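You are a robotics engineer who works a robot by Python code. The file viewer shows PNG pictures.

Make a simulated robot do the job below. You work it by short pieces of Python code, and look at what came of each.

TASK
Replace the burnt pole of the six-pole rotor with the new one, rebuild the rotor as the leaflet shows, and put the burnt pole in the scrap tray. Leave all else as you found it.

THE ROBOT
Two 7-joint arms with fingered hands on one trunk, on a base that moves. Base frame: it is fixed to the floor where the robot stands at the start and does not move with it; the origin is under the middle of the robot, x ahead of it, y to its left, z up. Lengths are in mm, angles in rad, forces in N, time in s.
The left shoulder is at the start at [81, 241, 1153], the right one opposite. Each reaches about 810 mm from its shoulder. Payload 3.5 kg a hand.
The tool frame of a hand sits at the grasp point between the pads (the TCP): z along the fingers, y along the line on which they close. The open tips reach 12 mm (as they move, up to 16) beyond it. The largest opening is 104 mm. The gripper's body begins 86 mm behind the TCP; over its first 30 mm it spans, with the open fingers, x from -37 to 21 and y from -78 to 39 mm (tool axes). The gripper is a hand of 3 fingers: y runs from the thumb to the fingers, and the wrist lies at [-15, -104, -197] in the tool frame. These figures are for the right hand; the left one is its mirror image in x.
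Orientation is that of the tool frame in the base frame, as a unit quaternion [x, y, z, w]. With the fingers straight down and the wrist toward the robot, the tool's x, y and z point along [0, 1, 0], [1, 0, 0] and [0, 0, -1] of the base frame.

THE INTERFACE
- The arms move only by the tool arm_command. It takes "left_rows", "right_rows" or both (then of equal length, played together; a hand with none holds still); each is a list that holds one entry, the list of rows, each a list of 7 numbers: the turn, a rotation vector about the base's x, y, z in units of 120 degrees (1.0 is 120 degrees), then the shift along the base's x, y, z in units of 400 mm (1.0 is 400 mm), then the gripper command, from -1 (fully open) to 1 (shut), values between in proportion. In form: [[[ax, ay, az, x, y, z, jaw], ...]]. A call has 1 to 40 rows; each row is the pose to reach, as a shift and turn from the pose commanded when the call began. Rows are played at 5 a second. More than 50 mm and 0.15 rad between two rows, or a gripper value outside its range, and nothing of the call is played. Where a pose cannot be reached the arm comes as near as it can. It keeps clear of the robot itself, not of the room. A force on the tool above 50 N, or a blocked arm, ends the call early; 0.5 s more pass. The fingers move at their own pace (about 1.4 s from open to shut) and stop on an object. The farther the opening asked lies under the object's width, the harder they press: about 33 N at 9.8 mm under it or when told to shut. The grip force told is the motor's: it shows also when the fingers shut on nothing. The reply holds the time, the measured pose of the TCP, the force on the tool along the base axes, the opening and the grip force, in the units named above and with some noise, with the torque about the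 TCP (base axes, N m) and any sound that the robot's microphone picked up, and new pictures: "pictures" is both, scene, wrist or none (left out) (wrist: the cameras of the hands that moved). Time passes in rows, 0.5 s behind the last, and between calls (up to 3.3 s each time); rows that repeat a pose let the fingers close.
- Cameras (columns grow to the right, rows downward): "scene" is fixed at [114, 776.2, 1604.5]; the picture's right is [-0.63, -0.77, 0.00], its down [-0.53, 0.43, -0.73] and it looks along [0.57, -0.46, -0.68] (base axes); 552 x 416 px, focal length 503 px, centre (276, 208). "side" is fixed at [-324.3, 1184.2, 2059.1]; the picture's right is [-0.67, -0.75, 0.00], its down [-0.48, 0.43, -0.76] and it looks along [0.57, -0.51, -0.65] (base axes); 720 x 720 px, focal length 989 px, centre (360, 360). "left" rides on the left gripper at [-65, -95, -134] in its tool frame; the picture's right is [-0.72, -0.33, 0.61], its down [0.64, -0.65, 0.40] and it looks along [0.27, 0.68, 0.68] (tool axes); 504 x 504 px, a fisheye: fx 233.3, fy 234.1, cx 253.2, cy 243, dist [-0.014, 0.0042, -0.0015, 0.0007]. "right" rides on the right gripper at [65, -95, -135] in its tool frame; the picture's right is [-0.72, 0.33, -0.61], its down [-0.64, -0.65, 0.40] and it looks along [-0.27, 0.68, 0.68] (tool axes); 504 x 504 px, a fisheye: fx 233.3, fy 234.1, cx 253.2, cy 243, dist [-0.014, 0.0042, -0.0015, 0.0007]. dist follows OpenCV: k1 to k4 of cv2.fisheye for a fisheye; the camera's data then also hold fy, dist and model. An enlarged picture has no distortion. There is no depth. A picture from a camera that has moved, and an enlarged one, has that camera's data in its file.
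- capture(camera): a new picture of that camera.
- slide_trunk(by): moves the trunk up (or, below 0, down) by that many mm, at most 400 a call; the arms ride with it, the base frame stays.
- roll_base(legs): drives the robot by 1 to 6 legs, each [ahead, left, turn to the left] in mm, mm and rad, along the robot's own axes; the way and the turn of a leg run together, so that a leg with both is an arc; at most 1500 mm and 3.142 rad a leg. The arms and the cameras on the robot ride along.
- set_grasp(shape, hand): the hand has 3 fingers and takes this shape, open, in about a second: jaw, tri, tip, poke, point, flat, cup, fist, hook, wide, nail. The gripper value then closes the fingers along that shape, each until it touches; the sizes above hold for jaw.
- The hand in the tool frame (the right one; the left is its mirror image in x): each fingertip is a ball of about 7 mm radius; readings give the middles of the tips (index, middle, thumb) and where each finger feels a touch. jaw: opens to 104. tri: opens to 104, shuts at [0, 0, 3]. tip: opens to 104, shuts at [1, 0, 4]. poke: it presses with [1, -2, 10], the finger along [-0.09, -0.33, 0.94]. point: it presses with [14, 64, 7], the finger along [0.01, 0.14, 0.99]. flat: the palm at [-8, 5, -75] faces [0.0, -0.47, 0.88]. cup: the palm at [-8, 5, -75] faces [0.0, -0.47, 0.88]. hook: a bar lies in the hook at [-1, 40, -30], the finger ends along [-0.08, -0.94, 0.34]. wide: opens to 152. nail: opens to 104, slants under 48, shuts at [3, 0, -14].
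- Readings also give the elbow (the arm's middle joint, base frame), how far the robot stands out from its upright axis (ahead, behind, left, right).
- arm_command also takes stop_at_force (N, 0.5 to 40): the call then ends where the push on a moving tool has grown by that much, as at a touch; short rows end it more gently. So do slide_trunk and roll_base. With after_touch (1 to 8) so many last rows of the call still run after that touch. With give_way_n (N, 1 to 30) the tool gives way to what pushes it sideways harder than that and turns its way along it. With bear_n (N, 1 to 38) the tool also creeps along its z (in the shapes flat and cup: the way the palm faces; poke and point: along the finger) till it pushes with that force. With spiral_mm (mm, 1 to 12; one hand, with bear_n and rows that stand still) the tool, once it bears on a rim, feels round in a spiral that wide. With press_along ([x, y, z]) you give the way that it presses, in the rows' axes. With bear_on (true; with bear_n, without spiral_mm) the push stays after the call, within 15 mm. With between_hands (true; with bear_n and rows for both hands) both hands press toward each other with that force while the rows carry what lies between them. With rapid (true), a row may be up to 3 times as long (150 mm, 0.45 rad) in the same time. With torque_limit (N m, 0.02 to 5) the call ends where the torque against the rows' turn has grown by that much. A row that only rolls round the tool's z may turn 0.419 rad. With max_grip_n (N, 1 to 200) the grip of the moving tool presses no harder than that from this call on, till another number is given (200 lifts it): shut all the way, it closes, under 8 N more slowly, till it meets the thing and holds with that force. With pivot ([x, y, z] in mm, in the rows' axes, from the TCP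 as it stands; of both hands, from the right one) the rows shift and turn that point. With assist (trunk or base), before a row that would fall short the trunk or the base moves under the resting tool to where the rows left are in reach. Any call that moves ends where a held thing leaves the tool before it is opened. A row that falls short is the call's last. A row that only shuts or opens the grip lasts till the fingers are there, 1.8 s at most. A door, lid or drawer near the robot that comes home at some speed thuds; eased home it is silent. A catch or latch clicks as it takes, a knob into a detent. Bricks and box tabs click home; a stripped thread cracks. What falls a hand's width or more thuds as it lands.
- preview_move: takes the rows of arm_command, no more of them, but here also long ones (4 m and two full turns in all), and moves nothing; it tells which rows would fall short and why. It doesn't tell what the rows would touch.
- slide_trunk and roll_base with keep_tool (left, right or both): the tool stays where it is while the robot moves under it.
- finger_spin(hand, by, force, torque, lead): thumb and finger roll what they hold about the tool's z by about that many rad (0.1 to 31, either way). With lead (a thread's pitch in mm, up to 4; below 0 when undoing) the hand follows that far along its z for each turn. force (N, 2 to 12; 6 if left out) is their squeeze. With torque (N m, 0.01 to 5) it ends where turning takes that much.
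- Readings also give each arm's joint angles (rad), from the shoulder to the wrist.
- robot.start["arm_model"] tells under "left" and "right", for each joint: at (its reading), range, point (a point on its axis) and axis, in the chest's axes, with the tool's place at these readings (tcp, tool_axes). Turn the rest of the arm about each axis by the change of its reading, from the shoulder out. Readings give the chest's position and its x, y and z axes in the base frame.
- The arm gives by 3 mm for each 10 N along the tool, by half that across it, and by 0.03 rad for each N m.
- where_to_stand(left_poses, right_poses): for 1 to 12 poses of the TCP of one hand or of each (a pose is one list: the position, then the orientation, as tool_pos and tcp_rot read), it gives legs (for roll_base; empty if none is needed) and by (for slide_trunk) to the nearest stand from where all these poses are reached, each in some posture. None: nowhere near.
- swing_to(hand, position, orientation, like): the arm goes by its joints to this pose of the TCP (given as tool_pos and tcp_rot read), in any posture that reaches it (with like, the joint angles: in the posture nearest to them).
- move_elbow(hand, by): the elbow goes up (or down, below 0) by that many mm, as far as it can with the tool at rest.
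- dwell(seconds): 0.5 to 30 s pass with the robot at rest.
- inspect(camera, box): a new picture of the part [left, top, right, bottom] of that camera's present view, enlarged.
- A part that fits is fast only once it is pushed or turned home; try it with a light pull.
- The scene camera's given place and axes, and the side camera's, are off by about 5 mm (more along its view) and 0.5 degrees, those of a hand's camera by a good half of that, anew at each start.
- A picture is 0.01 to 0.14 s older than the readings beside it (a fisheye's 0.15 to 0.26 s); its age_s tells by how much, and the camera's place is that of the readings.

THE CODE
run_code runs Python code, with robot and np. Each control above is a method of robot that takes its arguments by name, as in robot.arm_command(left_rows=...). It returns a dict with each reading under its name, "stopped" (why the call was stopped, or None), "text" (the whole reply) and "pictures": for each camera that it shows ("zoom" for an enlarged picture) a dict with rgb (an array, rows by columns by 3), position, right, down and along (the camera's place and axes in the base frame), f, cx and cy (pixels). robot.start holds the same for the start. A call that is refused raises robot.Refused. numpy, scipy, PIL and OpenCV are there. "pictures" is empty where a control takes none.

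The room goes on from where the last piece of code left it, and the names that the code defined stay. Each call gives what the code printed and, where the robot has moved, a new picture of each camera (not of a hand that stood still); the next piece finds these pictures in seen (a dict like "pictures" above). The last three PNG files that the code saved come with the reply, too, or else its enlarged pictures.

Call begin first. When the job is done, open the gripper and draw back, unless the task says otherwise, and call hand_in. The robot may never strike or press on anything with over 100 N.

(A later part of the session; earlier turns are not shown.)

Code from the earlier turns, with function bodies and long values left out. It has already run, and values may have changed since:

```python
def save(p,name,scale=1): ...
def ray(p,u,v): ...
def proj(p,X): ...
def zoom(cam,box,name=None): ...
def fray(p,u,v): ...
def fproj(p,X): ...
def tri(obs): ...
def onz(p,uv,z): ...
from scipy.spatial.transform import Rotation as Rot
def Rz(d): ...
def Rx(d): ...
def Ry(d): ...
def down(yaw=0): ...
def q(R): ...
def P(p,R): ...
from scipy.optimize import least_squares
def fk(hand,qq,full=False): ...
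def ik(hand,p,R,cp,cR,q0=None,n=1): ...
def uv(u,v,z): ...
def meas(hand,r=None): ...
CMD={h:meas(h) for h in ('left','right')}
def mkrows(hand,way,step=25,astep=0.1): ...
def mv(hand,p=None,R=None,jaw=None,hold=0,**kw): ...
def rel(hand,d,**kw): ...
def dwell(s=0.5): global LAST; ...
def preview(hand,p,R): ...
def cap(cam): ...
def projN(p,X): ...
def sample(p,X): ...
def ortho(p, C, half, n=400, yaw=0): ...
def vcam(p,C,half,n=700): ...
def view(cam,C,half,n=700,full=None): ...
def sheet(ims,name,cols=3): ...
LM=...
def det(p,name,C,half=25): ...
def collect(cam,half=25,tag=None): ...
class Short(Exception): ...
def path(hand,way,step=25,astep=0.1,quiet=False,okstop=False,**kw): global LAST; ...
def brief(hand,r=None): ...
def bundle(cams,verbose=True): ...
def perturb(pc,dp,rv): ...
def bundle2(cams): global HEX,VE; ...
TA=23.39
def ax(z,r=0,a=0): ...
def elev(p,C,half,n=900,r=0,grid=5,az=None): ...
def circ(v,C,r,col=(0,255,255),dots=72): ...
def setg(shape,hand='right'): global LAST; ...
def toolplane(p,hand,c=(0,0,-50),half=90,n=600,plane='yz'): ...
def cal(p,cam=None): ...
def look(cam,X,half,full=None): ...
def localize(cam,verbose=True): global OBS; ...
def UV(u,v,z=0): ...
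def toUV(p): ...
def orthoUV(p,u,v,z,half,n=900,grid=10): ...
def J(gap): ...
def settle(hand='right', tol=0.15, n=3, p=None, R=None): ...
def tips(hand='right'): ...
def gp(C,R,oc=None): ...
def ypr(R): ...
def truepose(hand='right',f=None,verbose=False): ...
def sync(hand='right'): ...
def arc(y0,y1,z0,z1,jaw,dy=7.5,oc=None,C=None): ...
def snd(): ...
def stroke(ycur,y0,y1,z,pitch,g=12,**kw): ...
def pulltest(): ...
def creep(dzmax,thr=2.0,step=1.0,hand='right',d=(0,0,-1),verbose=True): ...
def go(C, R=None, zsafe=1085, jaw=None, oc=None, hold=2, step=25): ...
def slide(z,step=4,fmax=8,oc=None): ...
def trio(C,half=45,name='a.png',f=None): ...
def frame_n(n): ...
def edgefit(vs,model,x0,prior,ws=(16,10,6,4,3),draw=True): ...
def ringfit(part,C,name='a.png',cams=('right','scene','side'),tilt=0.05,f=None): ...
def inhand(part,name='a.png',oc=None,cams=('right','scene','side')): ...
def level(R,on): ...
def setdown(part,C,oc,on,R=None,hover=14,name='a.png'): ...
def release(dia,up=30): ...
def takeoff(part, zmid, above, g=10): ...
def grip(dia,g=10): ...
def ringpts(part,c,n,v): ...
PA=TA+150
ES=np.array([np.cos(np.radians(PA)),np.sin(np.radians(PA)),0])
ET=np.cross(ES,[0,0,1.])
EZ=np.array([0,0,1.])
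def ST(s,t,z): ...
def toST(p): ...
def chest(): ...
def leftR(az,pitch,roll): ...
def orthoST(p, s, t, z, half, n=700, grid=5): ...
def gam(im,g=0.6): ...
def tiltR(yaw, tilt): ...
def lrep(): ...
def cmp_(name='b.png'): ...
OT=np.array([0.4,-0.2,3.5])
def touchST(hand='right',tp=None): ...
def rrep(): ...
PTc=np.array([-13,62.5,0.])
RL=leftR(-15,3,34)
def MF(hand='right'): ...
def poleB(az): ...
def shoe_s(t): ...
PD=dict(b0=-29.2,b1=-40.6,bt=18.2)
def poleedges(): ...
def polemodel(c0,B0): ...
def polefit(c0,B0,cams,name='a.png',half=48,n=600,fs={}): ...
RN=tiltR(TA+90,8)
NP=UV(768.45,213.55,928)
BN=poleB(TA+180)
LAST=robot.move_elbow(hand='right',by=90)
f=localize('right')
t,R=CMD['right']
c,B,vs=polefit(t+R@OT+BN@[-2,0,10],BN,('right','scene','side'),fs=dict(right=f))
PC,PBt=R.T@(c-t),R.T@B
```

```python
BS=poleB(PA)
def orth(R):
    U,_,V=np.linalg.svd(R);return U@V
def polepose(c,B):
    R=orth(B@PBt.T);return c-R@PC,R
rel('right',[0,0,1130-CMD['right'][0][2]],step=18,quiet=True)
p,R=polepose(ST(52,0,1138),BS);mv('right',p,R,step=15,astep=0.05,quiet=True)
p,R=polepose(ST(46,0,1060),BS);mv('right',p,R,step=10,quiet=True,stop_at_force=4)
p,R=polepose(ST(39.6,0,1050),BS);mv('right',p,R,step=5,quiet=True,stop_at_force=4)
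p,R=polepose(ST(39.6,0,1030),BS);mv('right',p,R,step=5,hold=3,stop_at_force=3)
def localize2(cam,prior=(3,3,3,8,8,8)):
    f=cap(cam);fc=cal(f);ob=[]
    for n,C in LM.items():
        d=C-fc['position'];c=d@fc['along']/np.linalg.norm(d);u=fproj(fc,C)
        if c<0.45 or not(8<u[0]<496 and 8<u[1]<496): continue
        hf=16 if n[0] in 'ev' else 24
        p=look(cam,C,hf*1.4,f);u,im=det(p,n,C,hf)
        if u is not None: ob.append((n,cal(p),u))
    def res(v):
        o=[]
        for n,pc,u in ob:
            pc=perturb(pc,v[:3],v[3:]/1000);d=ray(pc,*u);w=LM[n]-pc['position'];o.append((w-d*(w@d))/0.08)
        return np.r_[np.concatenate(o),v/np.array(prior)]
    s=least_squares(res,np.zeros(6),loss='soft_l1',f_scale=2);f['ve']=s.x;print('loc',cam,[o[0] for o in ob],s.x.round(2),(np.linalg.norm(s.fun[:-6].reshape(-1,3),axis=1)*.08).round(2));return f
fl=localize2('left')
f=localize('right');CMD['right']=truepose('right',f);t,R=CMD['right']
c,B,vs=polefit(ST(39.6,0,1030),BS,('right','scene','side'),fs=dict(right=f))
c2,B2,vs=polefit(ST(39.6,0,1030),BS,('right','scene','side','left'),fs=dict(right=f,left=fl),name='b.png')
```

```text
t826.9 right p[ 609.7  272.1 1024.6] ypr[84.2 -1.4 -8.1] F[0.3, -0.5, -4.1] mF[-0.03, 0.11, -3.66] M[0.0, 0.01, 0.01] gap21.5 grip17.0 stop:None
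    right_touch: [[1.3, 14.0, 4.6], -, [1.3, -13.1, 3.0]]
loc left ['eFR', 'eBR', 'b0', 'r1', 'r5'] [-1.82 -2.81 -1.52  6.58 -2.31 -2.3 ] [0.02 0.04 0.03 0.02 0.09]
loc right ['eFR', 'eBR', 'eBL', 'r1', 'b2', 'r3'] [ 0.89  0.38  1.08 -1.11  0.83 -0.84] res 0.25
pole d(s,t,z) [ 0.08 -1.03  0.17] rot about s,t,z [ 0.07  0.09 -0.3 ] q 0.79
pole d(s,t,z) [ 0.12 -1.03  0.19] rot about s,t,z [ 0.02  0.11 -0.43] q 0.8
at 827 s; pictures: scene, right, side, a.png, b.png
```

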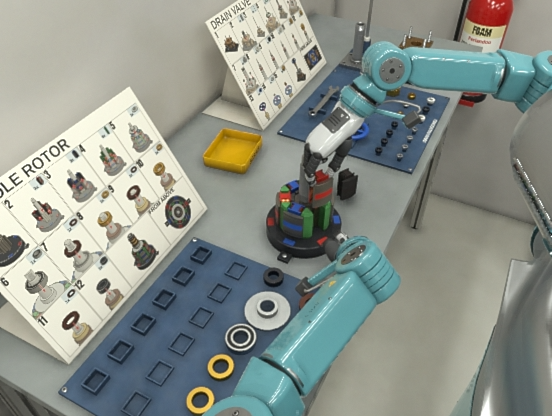

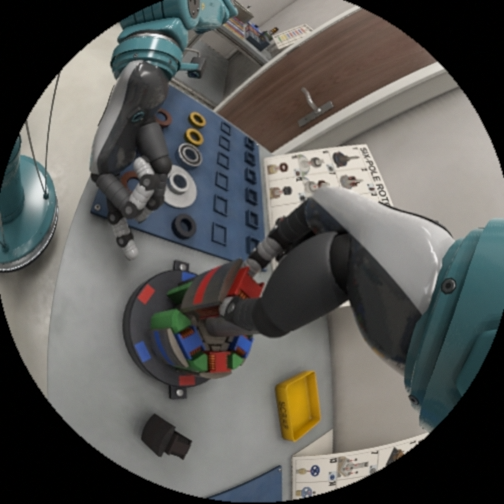

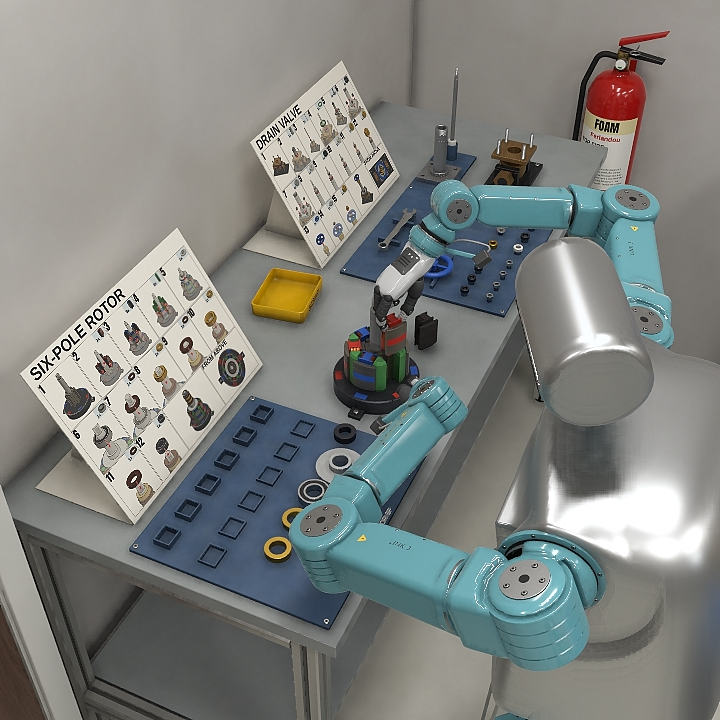

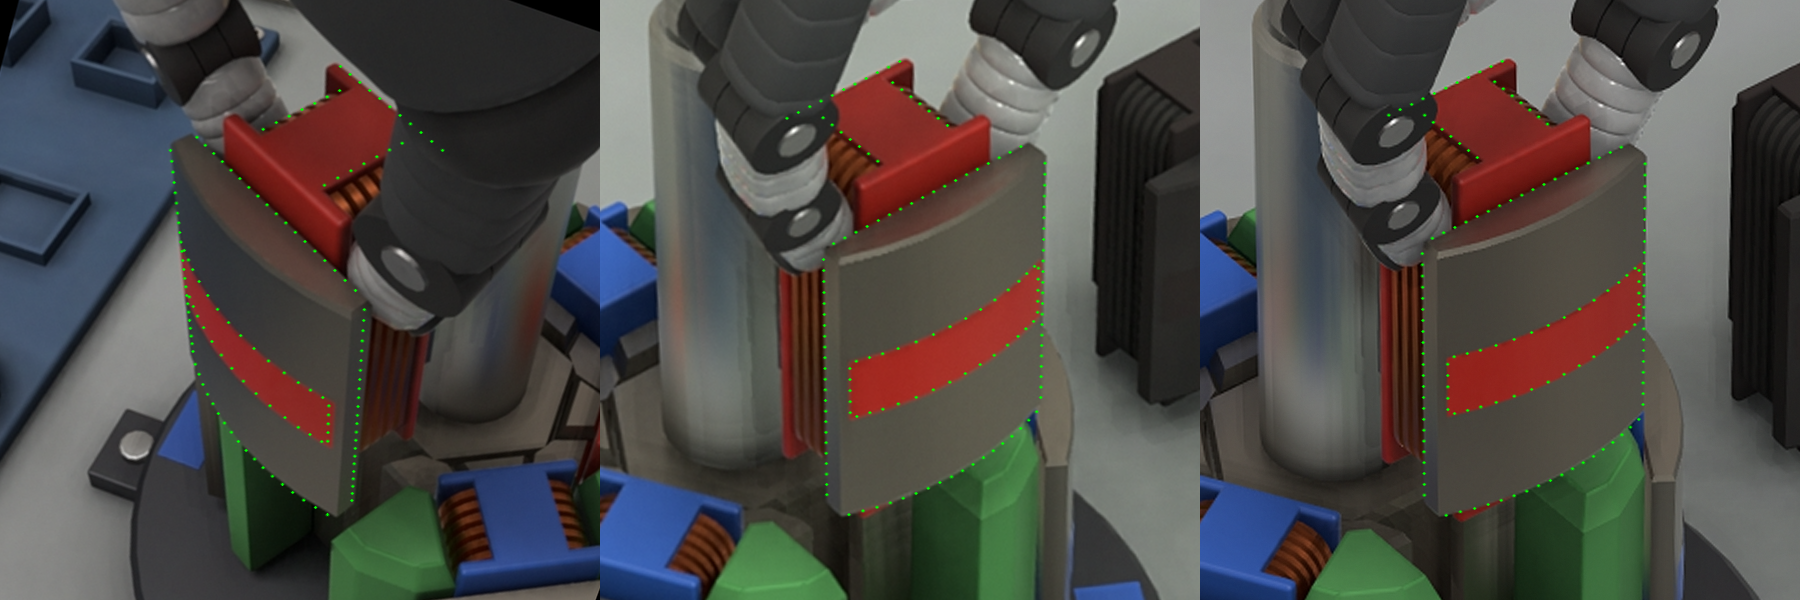

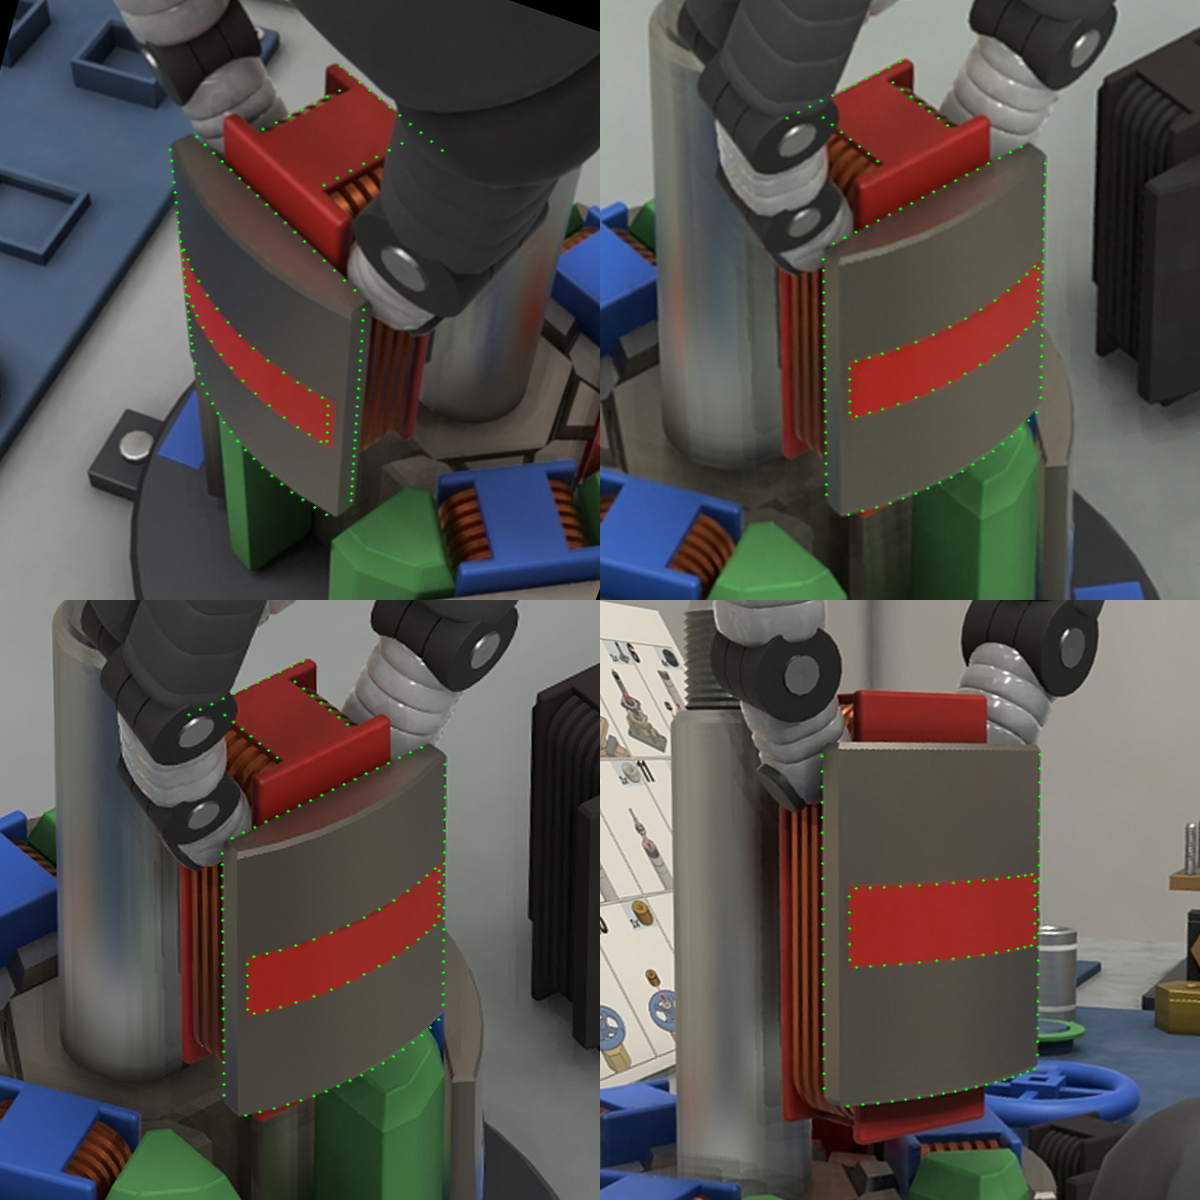

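```python
def pole_meas(zt,name='a.png'):
    global PC,PBt
    f=localize('right',False);CMD['right']=truepose('right',f);t,R=CMD['right']
    c,B,vs=polefit(ST(39.7,0,zt),BS,('right','scene','side'),fs=dict(right=f),name=name);PC,PBt=R.T@(c-t),R.T@B
    print('   bottom',toST(c+B@[0,0,-70.]).round(2),'dovetail',toST(c+B@[-15,0,-62.]).round(2))
def pole_to(zt,fmax=3,step=2):
    p,R=polepose(ST(39.7,0,zt),BS);r=mv('right',p,R,step=step,hold=3,stop_at_force=fmax,quiet=True);F=MF();print(zt,'F s,t,z',np.round([F@ES,F@ET,F[2]],1),r['stopped']);return not r['stopped']
PC,PBt=R.T@(c2-t),R.T@B2
pole_to(1023);pole_meas(1023)
pole_to(1014);pole_meas(1014)
sheet([view('left',ST(42,0,950),35,600,fl),view('right',ST(35,0,945),35,600)],'b.png')
```

```text
1023 F s,t,z [-0.1 -0.3 -3.9] None
pole d(s,t,z) [ 0.16  0.2  -0.59] rot about s,t,z [-0.04  0.11  0.32] q 0.77
   bottom [ 39.99   0.25 952.41] dovetail [ 24.98   0.33 960.38]
1014 F s,t,z [-0.   0.  -3.5] None
pole d(s,t,z) [-0.1   0.09  0.22] rot about s,t,z [-0.25  0.15  0.08] q 0.77
   bottom [ 39.78   0.4  944.22] dovetail [ 24.76   0.38 952.18]
at 830 s; pictures: scene, right, side, a.png, b.png
```

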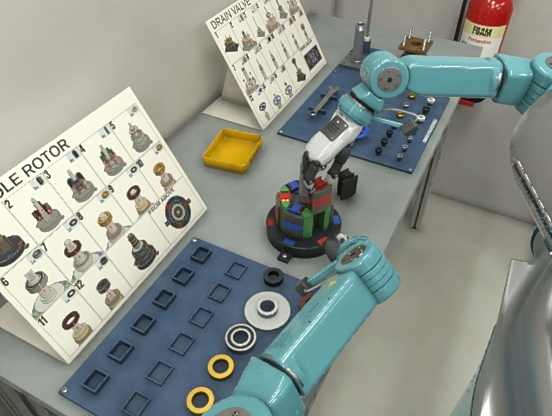

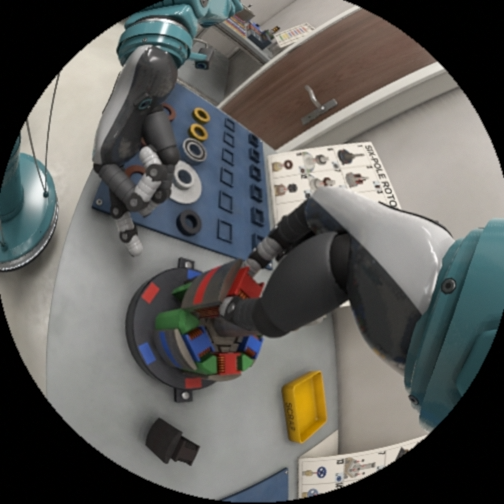

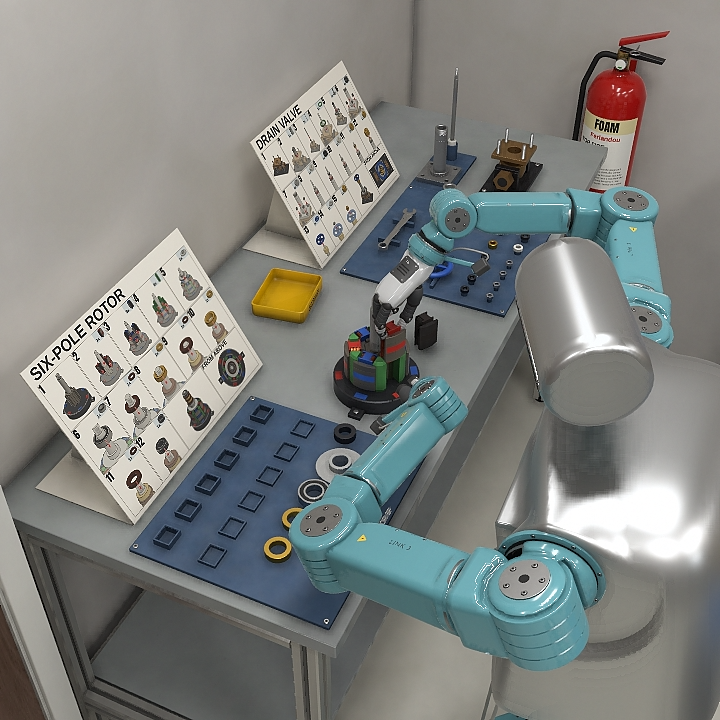

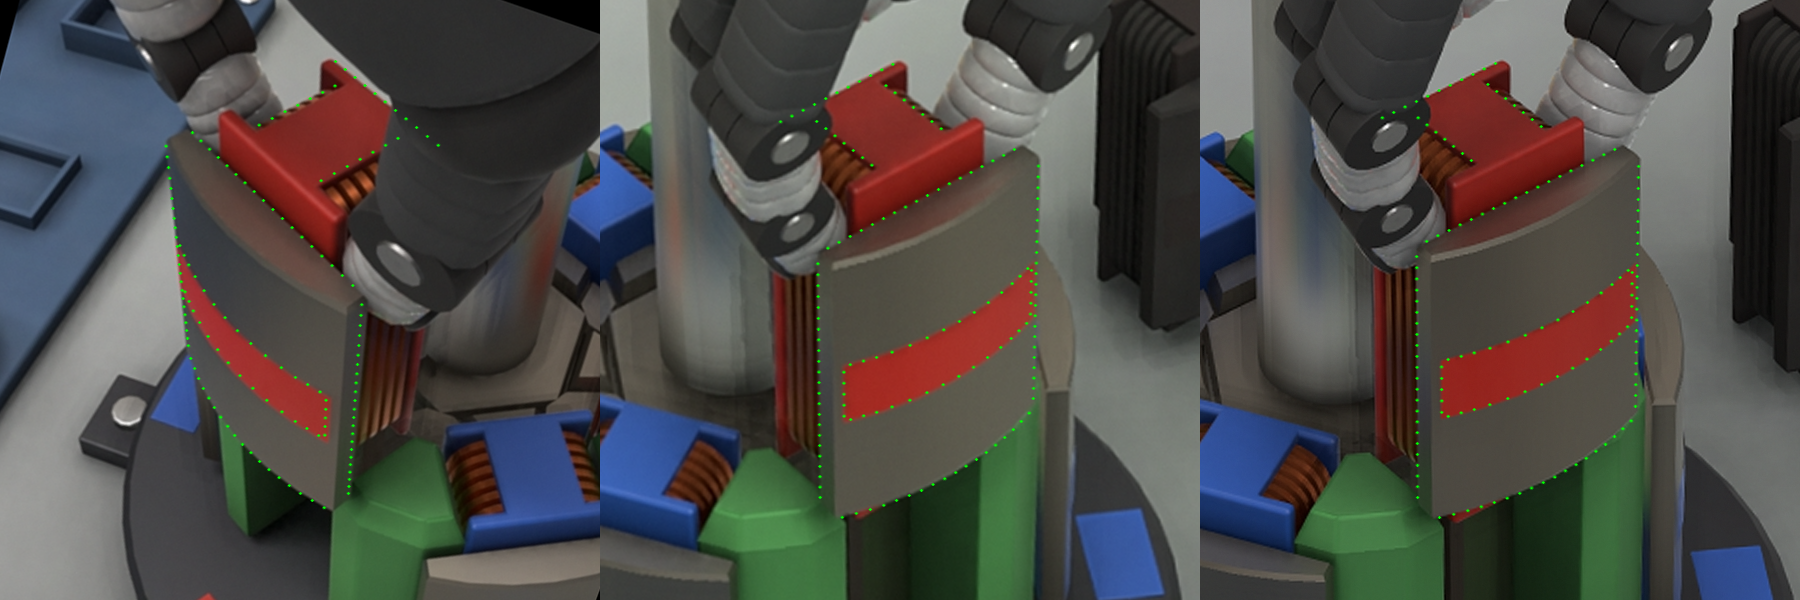

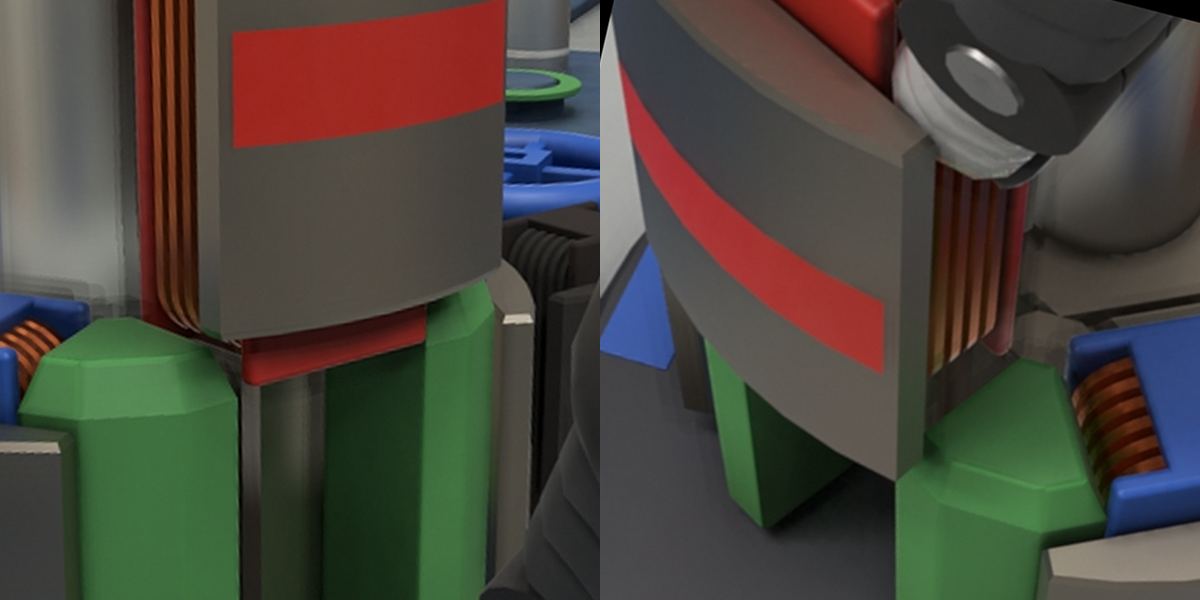

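```python
ok=pole_to(1006,step=1)
if ok:
    pole_meas(1006)
    for zt in (1002,998,992,985):
        ok=pole_to(zt,step=1)
        if not ok: break
pole_meas((CMD['right'][0]+CMD['right'][1]@PC)[2])
sheet([view('left',ST(42,0,950),45,600,fl),view('right',ST(35,0,945),45,600)],'b.png')
```

```text
1006 F s,t,z [-0.3 -0.3 -3.6] None
pole d(s,t,z) [ 0.5   0.54 -0.29] rot about s,t,z [-0.02 -0.12  0.23] q 0.76
   bottom [ 40.05   0.57 935.71] dovetail [ 25.07   0.63 943.75]
1002 F s,t,z [-0.  -0.2 -3.4] None
998 F s,t,z [-0.3  0.  -3.1] None
992 F s,t,z [ 0.1 -0.1 -3.4] None
985 F s,t,z [ 0.3 -0.3 -3.3] None
pole d(s,t,z) [-1.47 -0.41 -0.2 ] rot about s,t,z [0.15 1.02 1.12] q 0.7
   bottom [ 39.47  -0.61 914.81] dovetail [ 24.34  -0.29 922.54]
at 840 s; pictures: scene, right, side, a.png, b.png
```

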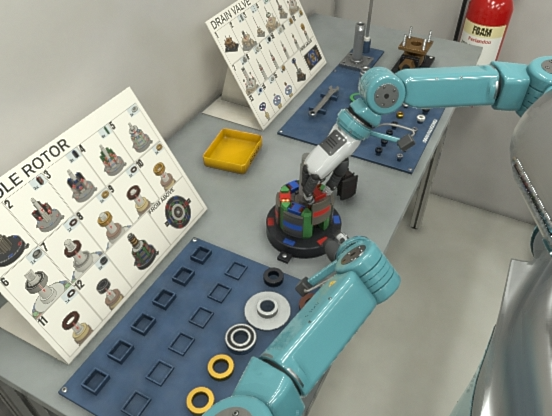

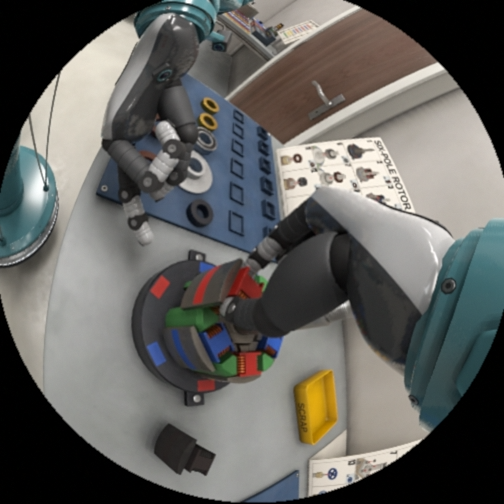

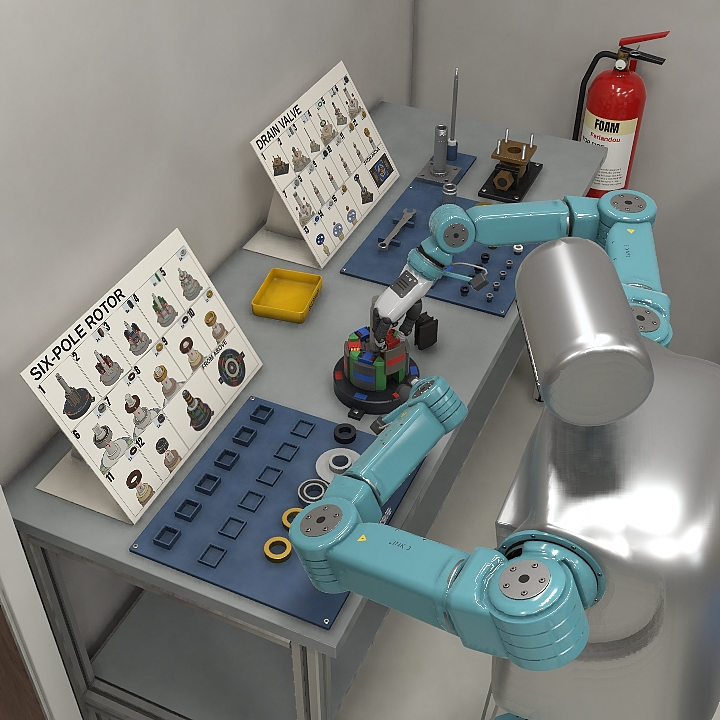

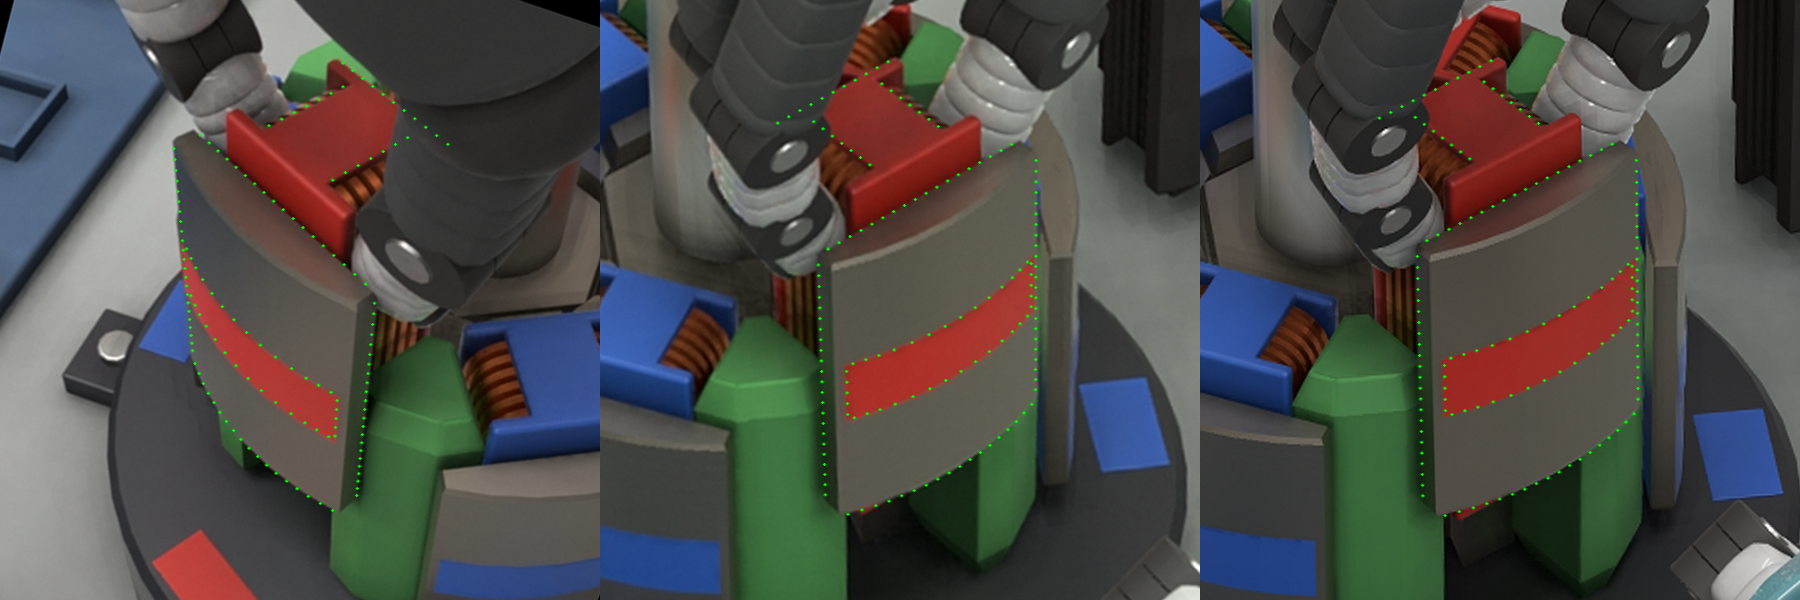

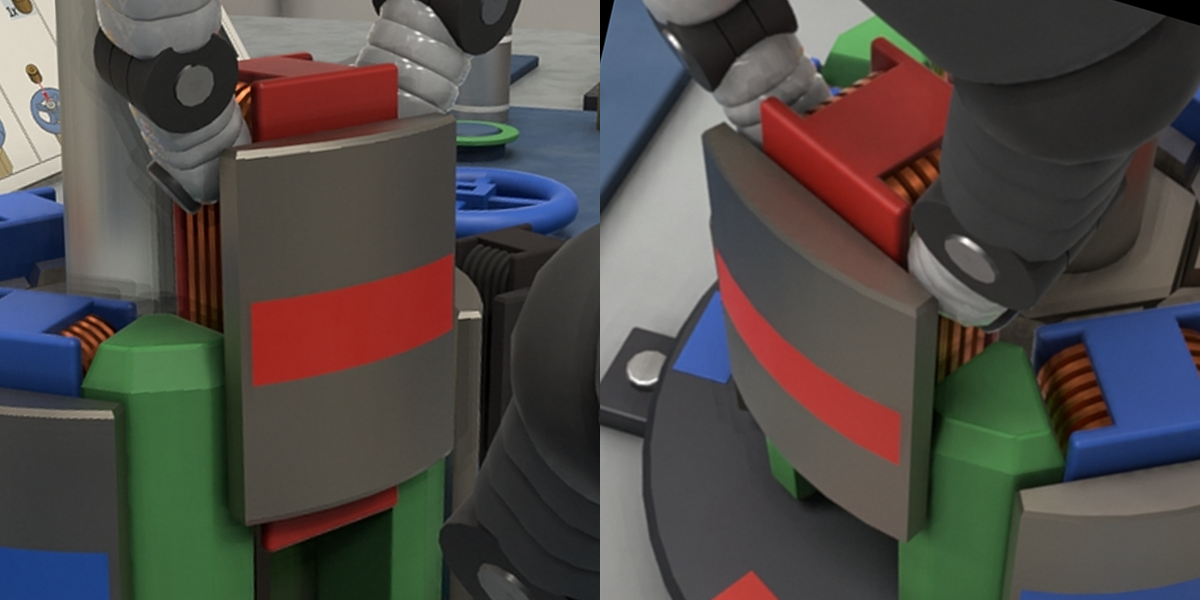

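```python
import inspect as _i
import dis
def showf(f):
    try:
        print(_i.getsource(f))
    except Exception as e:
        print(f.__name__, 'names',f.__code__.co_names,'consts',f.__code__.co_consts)
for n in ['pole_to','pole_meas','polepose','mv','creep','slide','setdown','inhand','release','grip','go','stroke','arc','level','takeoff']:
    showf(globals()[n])
pole_to(976,step=1)
print(MF())
pole_meas(976)
```

```text
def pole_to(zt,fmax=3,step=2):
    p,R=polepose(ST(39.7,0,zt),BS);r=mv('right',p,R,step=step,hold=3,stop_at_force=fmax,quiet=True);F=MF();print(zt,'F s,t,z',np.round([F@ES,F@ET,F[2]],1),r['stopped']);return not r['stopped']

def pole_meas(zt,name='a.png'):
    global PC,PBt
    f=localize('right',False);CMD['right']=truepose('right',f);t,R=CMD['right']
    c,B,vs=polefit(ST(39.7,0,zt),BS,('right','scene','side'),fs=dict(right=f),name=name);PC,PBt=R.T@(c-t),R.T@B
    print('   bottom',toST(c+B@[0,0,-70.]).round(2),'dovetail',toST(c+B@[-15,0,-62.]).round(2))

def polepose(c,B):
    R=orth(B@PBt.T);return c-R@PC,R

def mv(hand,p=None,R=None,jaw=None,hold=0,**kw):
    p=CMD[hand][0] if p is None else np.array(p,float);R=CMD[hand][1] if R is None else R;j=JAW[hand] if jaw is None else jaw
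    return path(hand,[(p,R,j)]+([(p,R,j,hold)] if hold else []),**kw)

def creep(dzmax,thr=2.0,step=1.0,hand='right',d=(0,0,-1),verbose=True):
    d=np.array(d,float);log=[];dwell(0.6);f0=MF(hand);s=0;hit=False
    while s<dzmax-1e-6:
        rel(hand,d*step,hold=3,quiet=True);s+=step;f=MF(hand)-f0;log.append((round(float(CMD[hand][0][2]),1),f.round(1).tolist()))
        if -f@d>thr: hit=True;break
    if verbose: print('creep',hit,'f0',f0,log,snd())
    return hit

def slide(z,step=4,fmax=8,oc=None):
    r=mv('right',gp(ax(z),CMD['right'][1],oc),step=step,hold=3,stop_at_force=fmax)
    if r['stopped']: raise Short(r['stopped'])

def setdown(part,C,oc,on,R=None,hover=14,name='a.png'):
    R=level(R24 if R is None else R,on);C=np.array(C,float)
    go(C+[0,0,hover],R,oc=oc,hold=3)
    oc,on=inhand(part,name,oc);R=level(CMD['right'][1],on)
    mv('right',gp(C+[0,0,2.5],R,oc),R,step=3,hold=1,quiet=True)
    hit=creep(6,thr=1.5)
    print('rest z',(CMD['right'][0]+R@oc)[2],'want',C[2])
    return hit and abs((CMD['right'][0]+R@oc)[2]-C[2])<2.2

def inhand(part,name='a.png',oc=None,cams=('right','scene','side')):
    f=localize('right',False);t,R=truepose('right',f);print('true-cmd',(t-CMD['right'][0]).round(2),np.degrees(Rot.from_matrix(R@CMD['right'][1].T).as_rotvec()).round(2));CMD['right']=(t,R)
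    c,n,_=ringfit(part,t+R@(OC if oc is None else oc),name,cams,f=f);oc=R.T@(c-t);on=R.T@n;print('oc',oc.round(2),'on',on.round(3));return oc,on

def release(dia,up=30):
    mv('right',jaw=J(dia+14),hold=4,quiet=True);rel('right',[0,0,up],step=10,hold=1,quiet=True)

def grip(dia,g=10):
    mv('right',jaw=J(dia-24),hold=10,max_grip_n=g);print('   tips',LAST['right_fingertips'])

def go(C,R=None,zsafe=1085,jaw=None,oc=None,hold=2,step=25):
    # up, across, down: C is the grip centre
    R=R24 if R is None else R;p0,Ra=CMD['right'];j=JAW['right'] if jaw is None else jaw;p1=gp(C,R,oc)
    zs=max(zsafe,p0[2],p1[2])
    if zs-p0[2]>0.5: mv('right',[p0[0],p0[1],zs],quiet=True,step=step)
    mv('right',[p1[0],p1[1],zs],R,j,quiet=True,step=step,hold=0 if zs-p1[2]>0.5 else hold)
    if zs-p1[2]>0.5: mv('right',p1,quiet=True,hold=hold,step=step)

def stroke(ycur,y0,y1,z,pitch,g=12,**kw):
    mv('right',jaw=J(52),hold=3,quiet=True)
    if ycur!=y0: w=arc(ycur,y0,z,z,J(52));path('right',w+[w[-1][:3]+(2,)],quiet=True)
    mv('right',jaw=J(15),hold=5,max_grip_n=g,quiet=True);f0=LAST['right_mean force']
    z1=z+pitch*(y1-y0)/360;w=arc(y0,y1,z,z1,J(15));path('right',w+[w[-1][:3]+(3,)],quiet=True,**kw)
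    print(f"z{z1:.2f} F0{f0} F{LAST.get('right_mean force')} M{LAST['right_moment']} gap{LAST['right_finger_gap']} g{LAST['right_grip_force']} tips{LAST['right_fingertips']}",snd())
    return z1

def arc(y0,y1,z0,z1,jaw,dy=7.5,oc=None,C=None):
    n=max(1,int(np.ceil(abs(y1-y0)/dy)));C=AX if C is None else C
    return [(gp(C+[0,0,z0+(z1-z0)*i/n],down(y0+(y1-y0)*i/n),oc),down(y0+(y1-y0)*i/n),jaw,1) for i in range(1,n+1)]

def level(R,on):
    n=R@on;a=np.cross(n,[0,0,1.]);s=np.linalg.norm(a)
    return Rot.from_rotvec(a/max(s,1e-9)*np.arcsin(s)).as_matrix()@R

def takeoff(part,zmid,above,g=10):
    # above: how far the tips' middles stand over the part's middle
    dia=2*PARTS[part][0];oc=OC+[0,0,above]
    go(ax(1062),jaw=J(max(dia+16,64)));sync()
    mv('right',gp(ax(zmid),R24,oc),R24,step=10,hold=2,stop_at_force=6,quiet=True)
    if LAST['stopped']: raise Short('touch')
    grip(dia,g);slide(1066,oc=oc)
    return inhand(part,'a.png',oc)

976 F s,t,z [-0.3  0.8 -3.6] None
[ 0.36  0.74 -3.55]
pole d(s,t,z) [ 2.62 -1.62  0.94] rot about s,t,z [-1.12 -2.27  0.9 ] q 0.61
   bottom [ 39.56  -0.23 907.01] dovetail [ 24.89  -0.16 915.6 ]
at 843 s; pictures: scene, right, side, a.png
```

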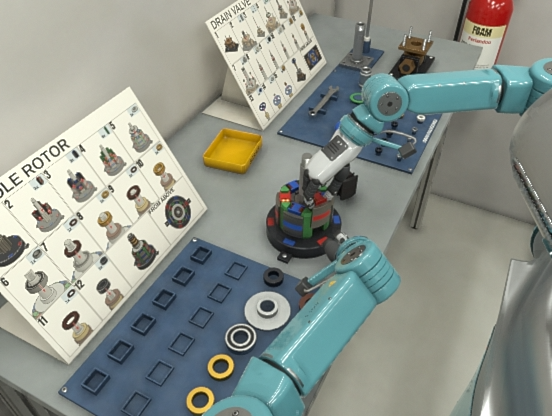

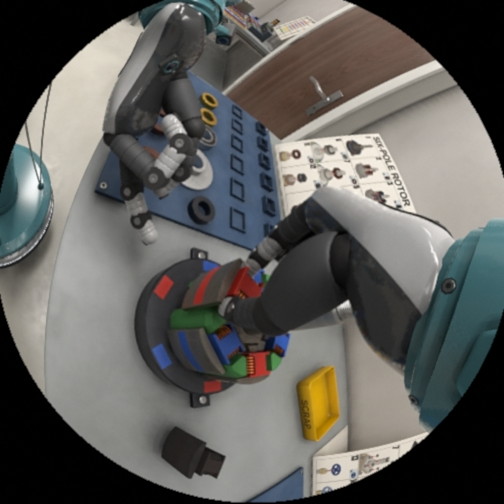

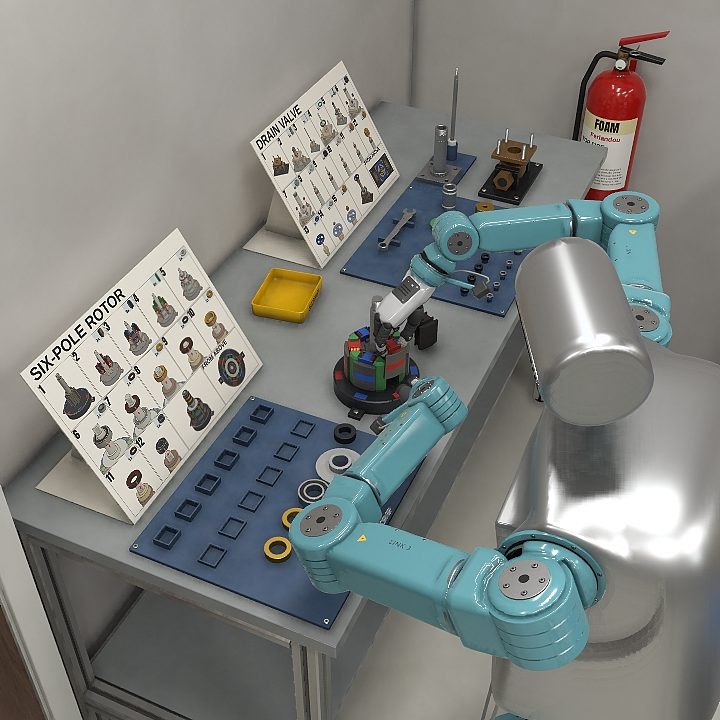

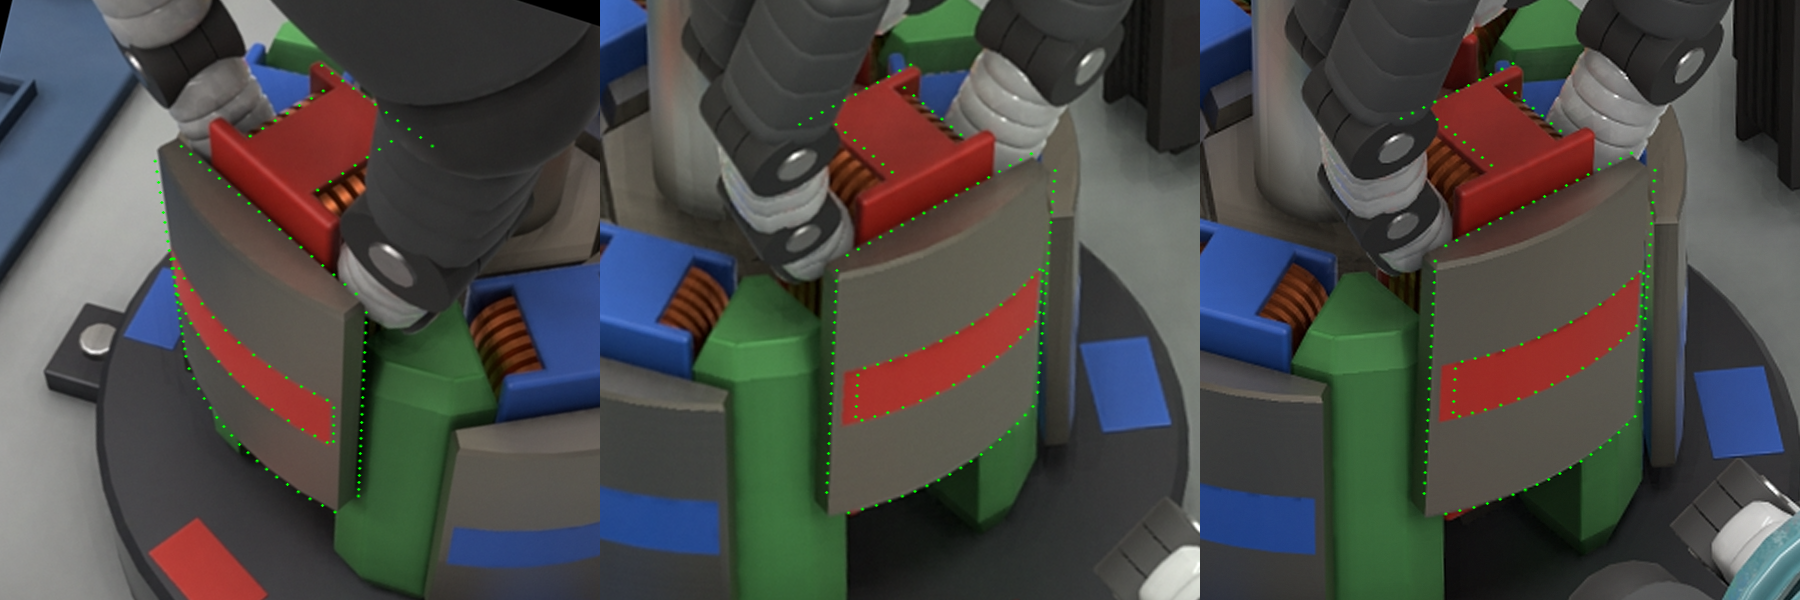

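```python
pole_to(970,step=1)
pole_meas(970,'a.png')
mv('left',ST(115,10,940)-RL@PTc,hold=1,quiet=True,step=10)
mv('left',ST(72,3,940)-RL@PTc,hold=3,step=6,stop_at_force=3)
print(MF('left'),MF('right'),snd())
trio(ST(55,0,940),55,'b.png')
```

```text
970 F s,t,z [ 0.5 -0.7 -3.1] None
pole d(s,t,z) [-0.01  0.23  1.02] rot about s,t,z [ 0.7   0.95 -0.24] q 0.71
   bottom [ 40.85  -0.62 901.03] dovetail [ 25.72  -0.59 908.78]
t848.8 left p[587.9 302.3 999.5] ypr[-108.9   55.9   85.3] F[0.0, 0.7, 0.7] mF[0.26, -0.09, -0.41] M[0.01, 0.0, -0.02] gap0.0 grip0.0 stop:None
[ 0.26 -0.09 -0.41] [-0.63 -0.49 -3.14] []
at 849 s; pictures: scene, right, left, side, a.png, b.png
```

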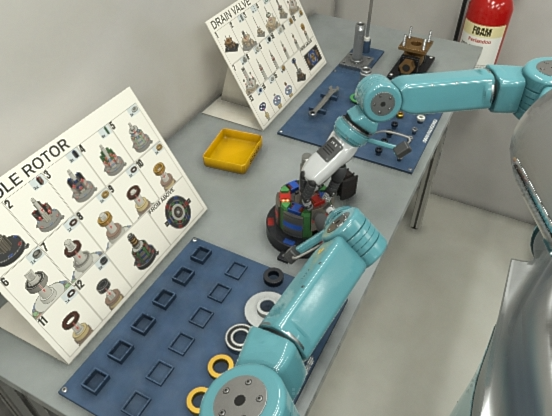

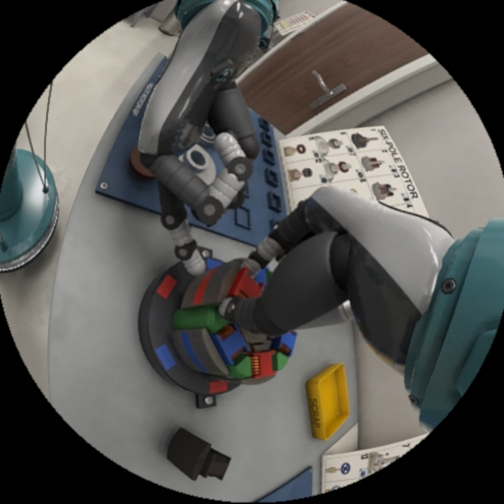

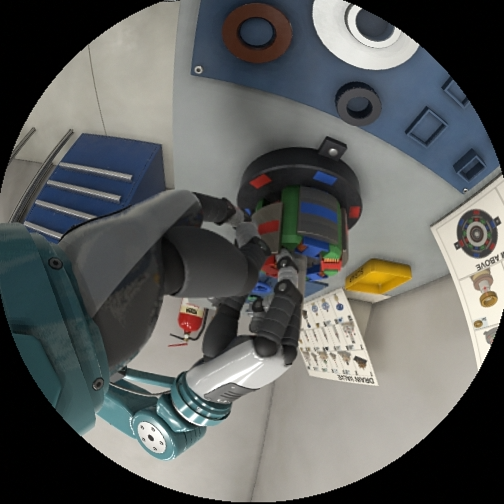

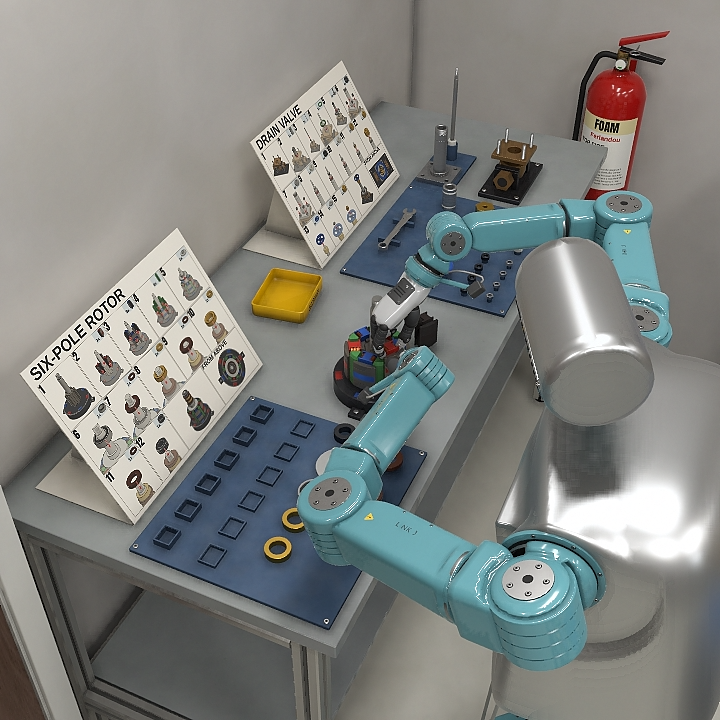

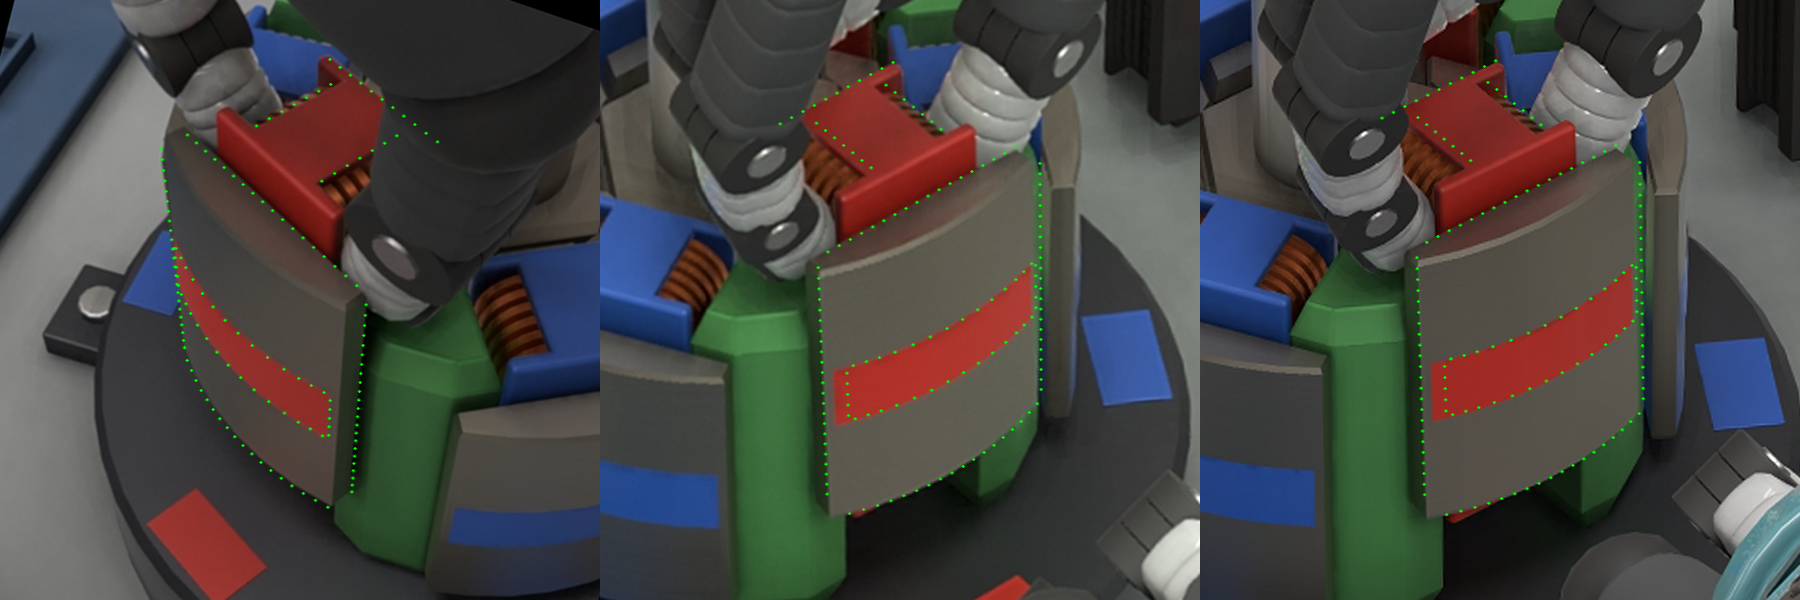

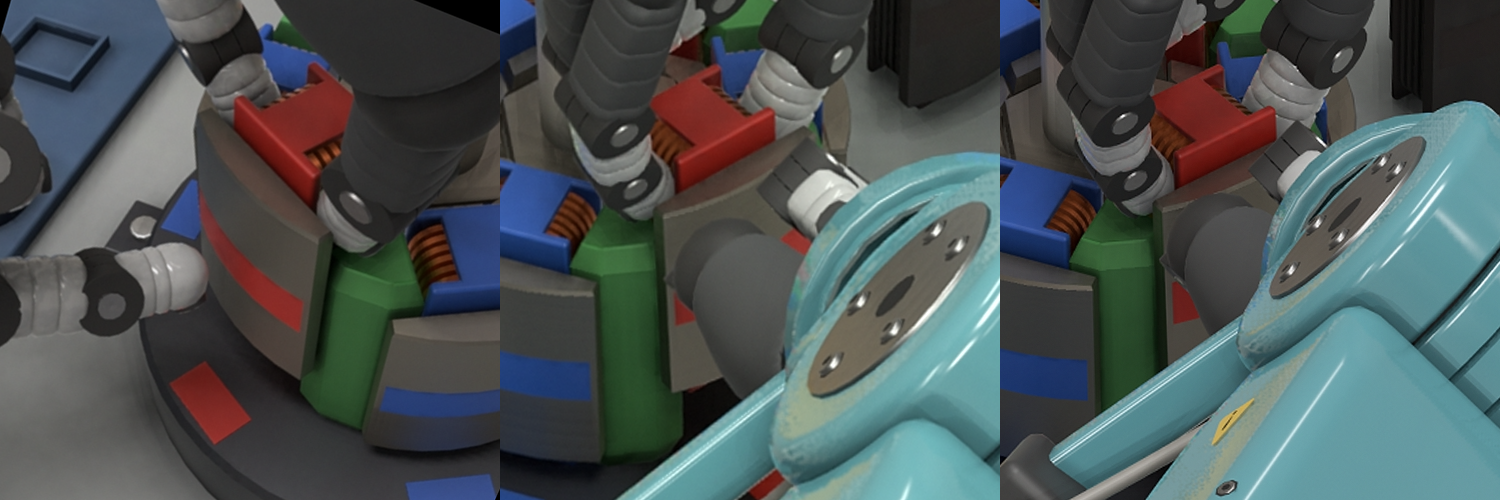

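```python
mv('left',ST(70,1,935)-RL@PTc,hold=2,step=3,quiet=True)
dwell(0.6);fl0=MF('left')
s=70
while s>53:
    s-=2
    mv('left',ST(s,1,935)-RL@PTc,hold=3,quiet=True)
    F=MF('left')-fl0;Fr=MF()
    print(s,np.round([F@ES,F@ET,F[2]],1),'right',np.round([Fr@ES,Fr@ET,Fr[2]],1))
    if F@ES>6.5: break
trio(ST(55,0,940),55,'b.png')
```

```text
68 [-0.2  0.3  0.3] right [ 1.3 -0.6 -3. ]
66 [-0.1 -0.1 -0. ] right [ 1.1 -0.1 -3. ]
64 [0.4 0.3 0.6] right [ 0.7 -0.6 -3.5]
62 [1.4 0.1 0.3] right [ 0.7 -0.6 -3.7]
60 [4.2 0.5 0.3] right [ 0.4 -0.8 -4.4]
58 [6.6 0.9 1.3] right [ 0.4 -0.6 -5.5]
at 856 s; pictures: scene, left, side, b.png
```

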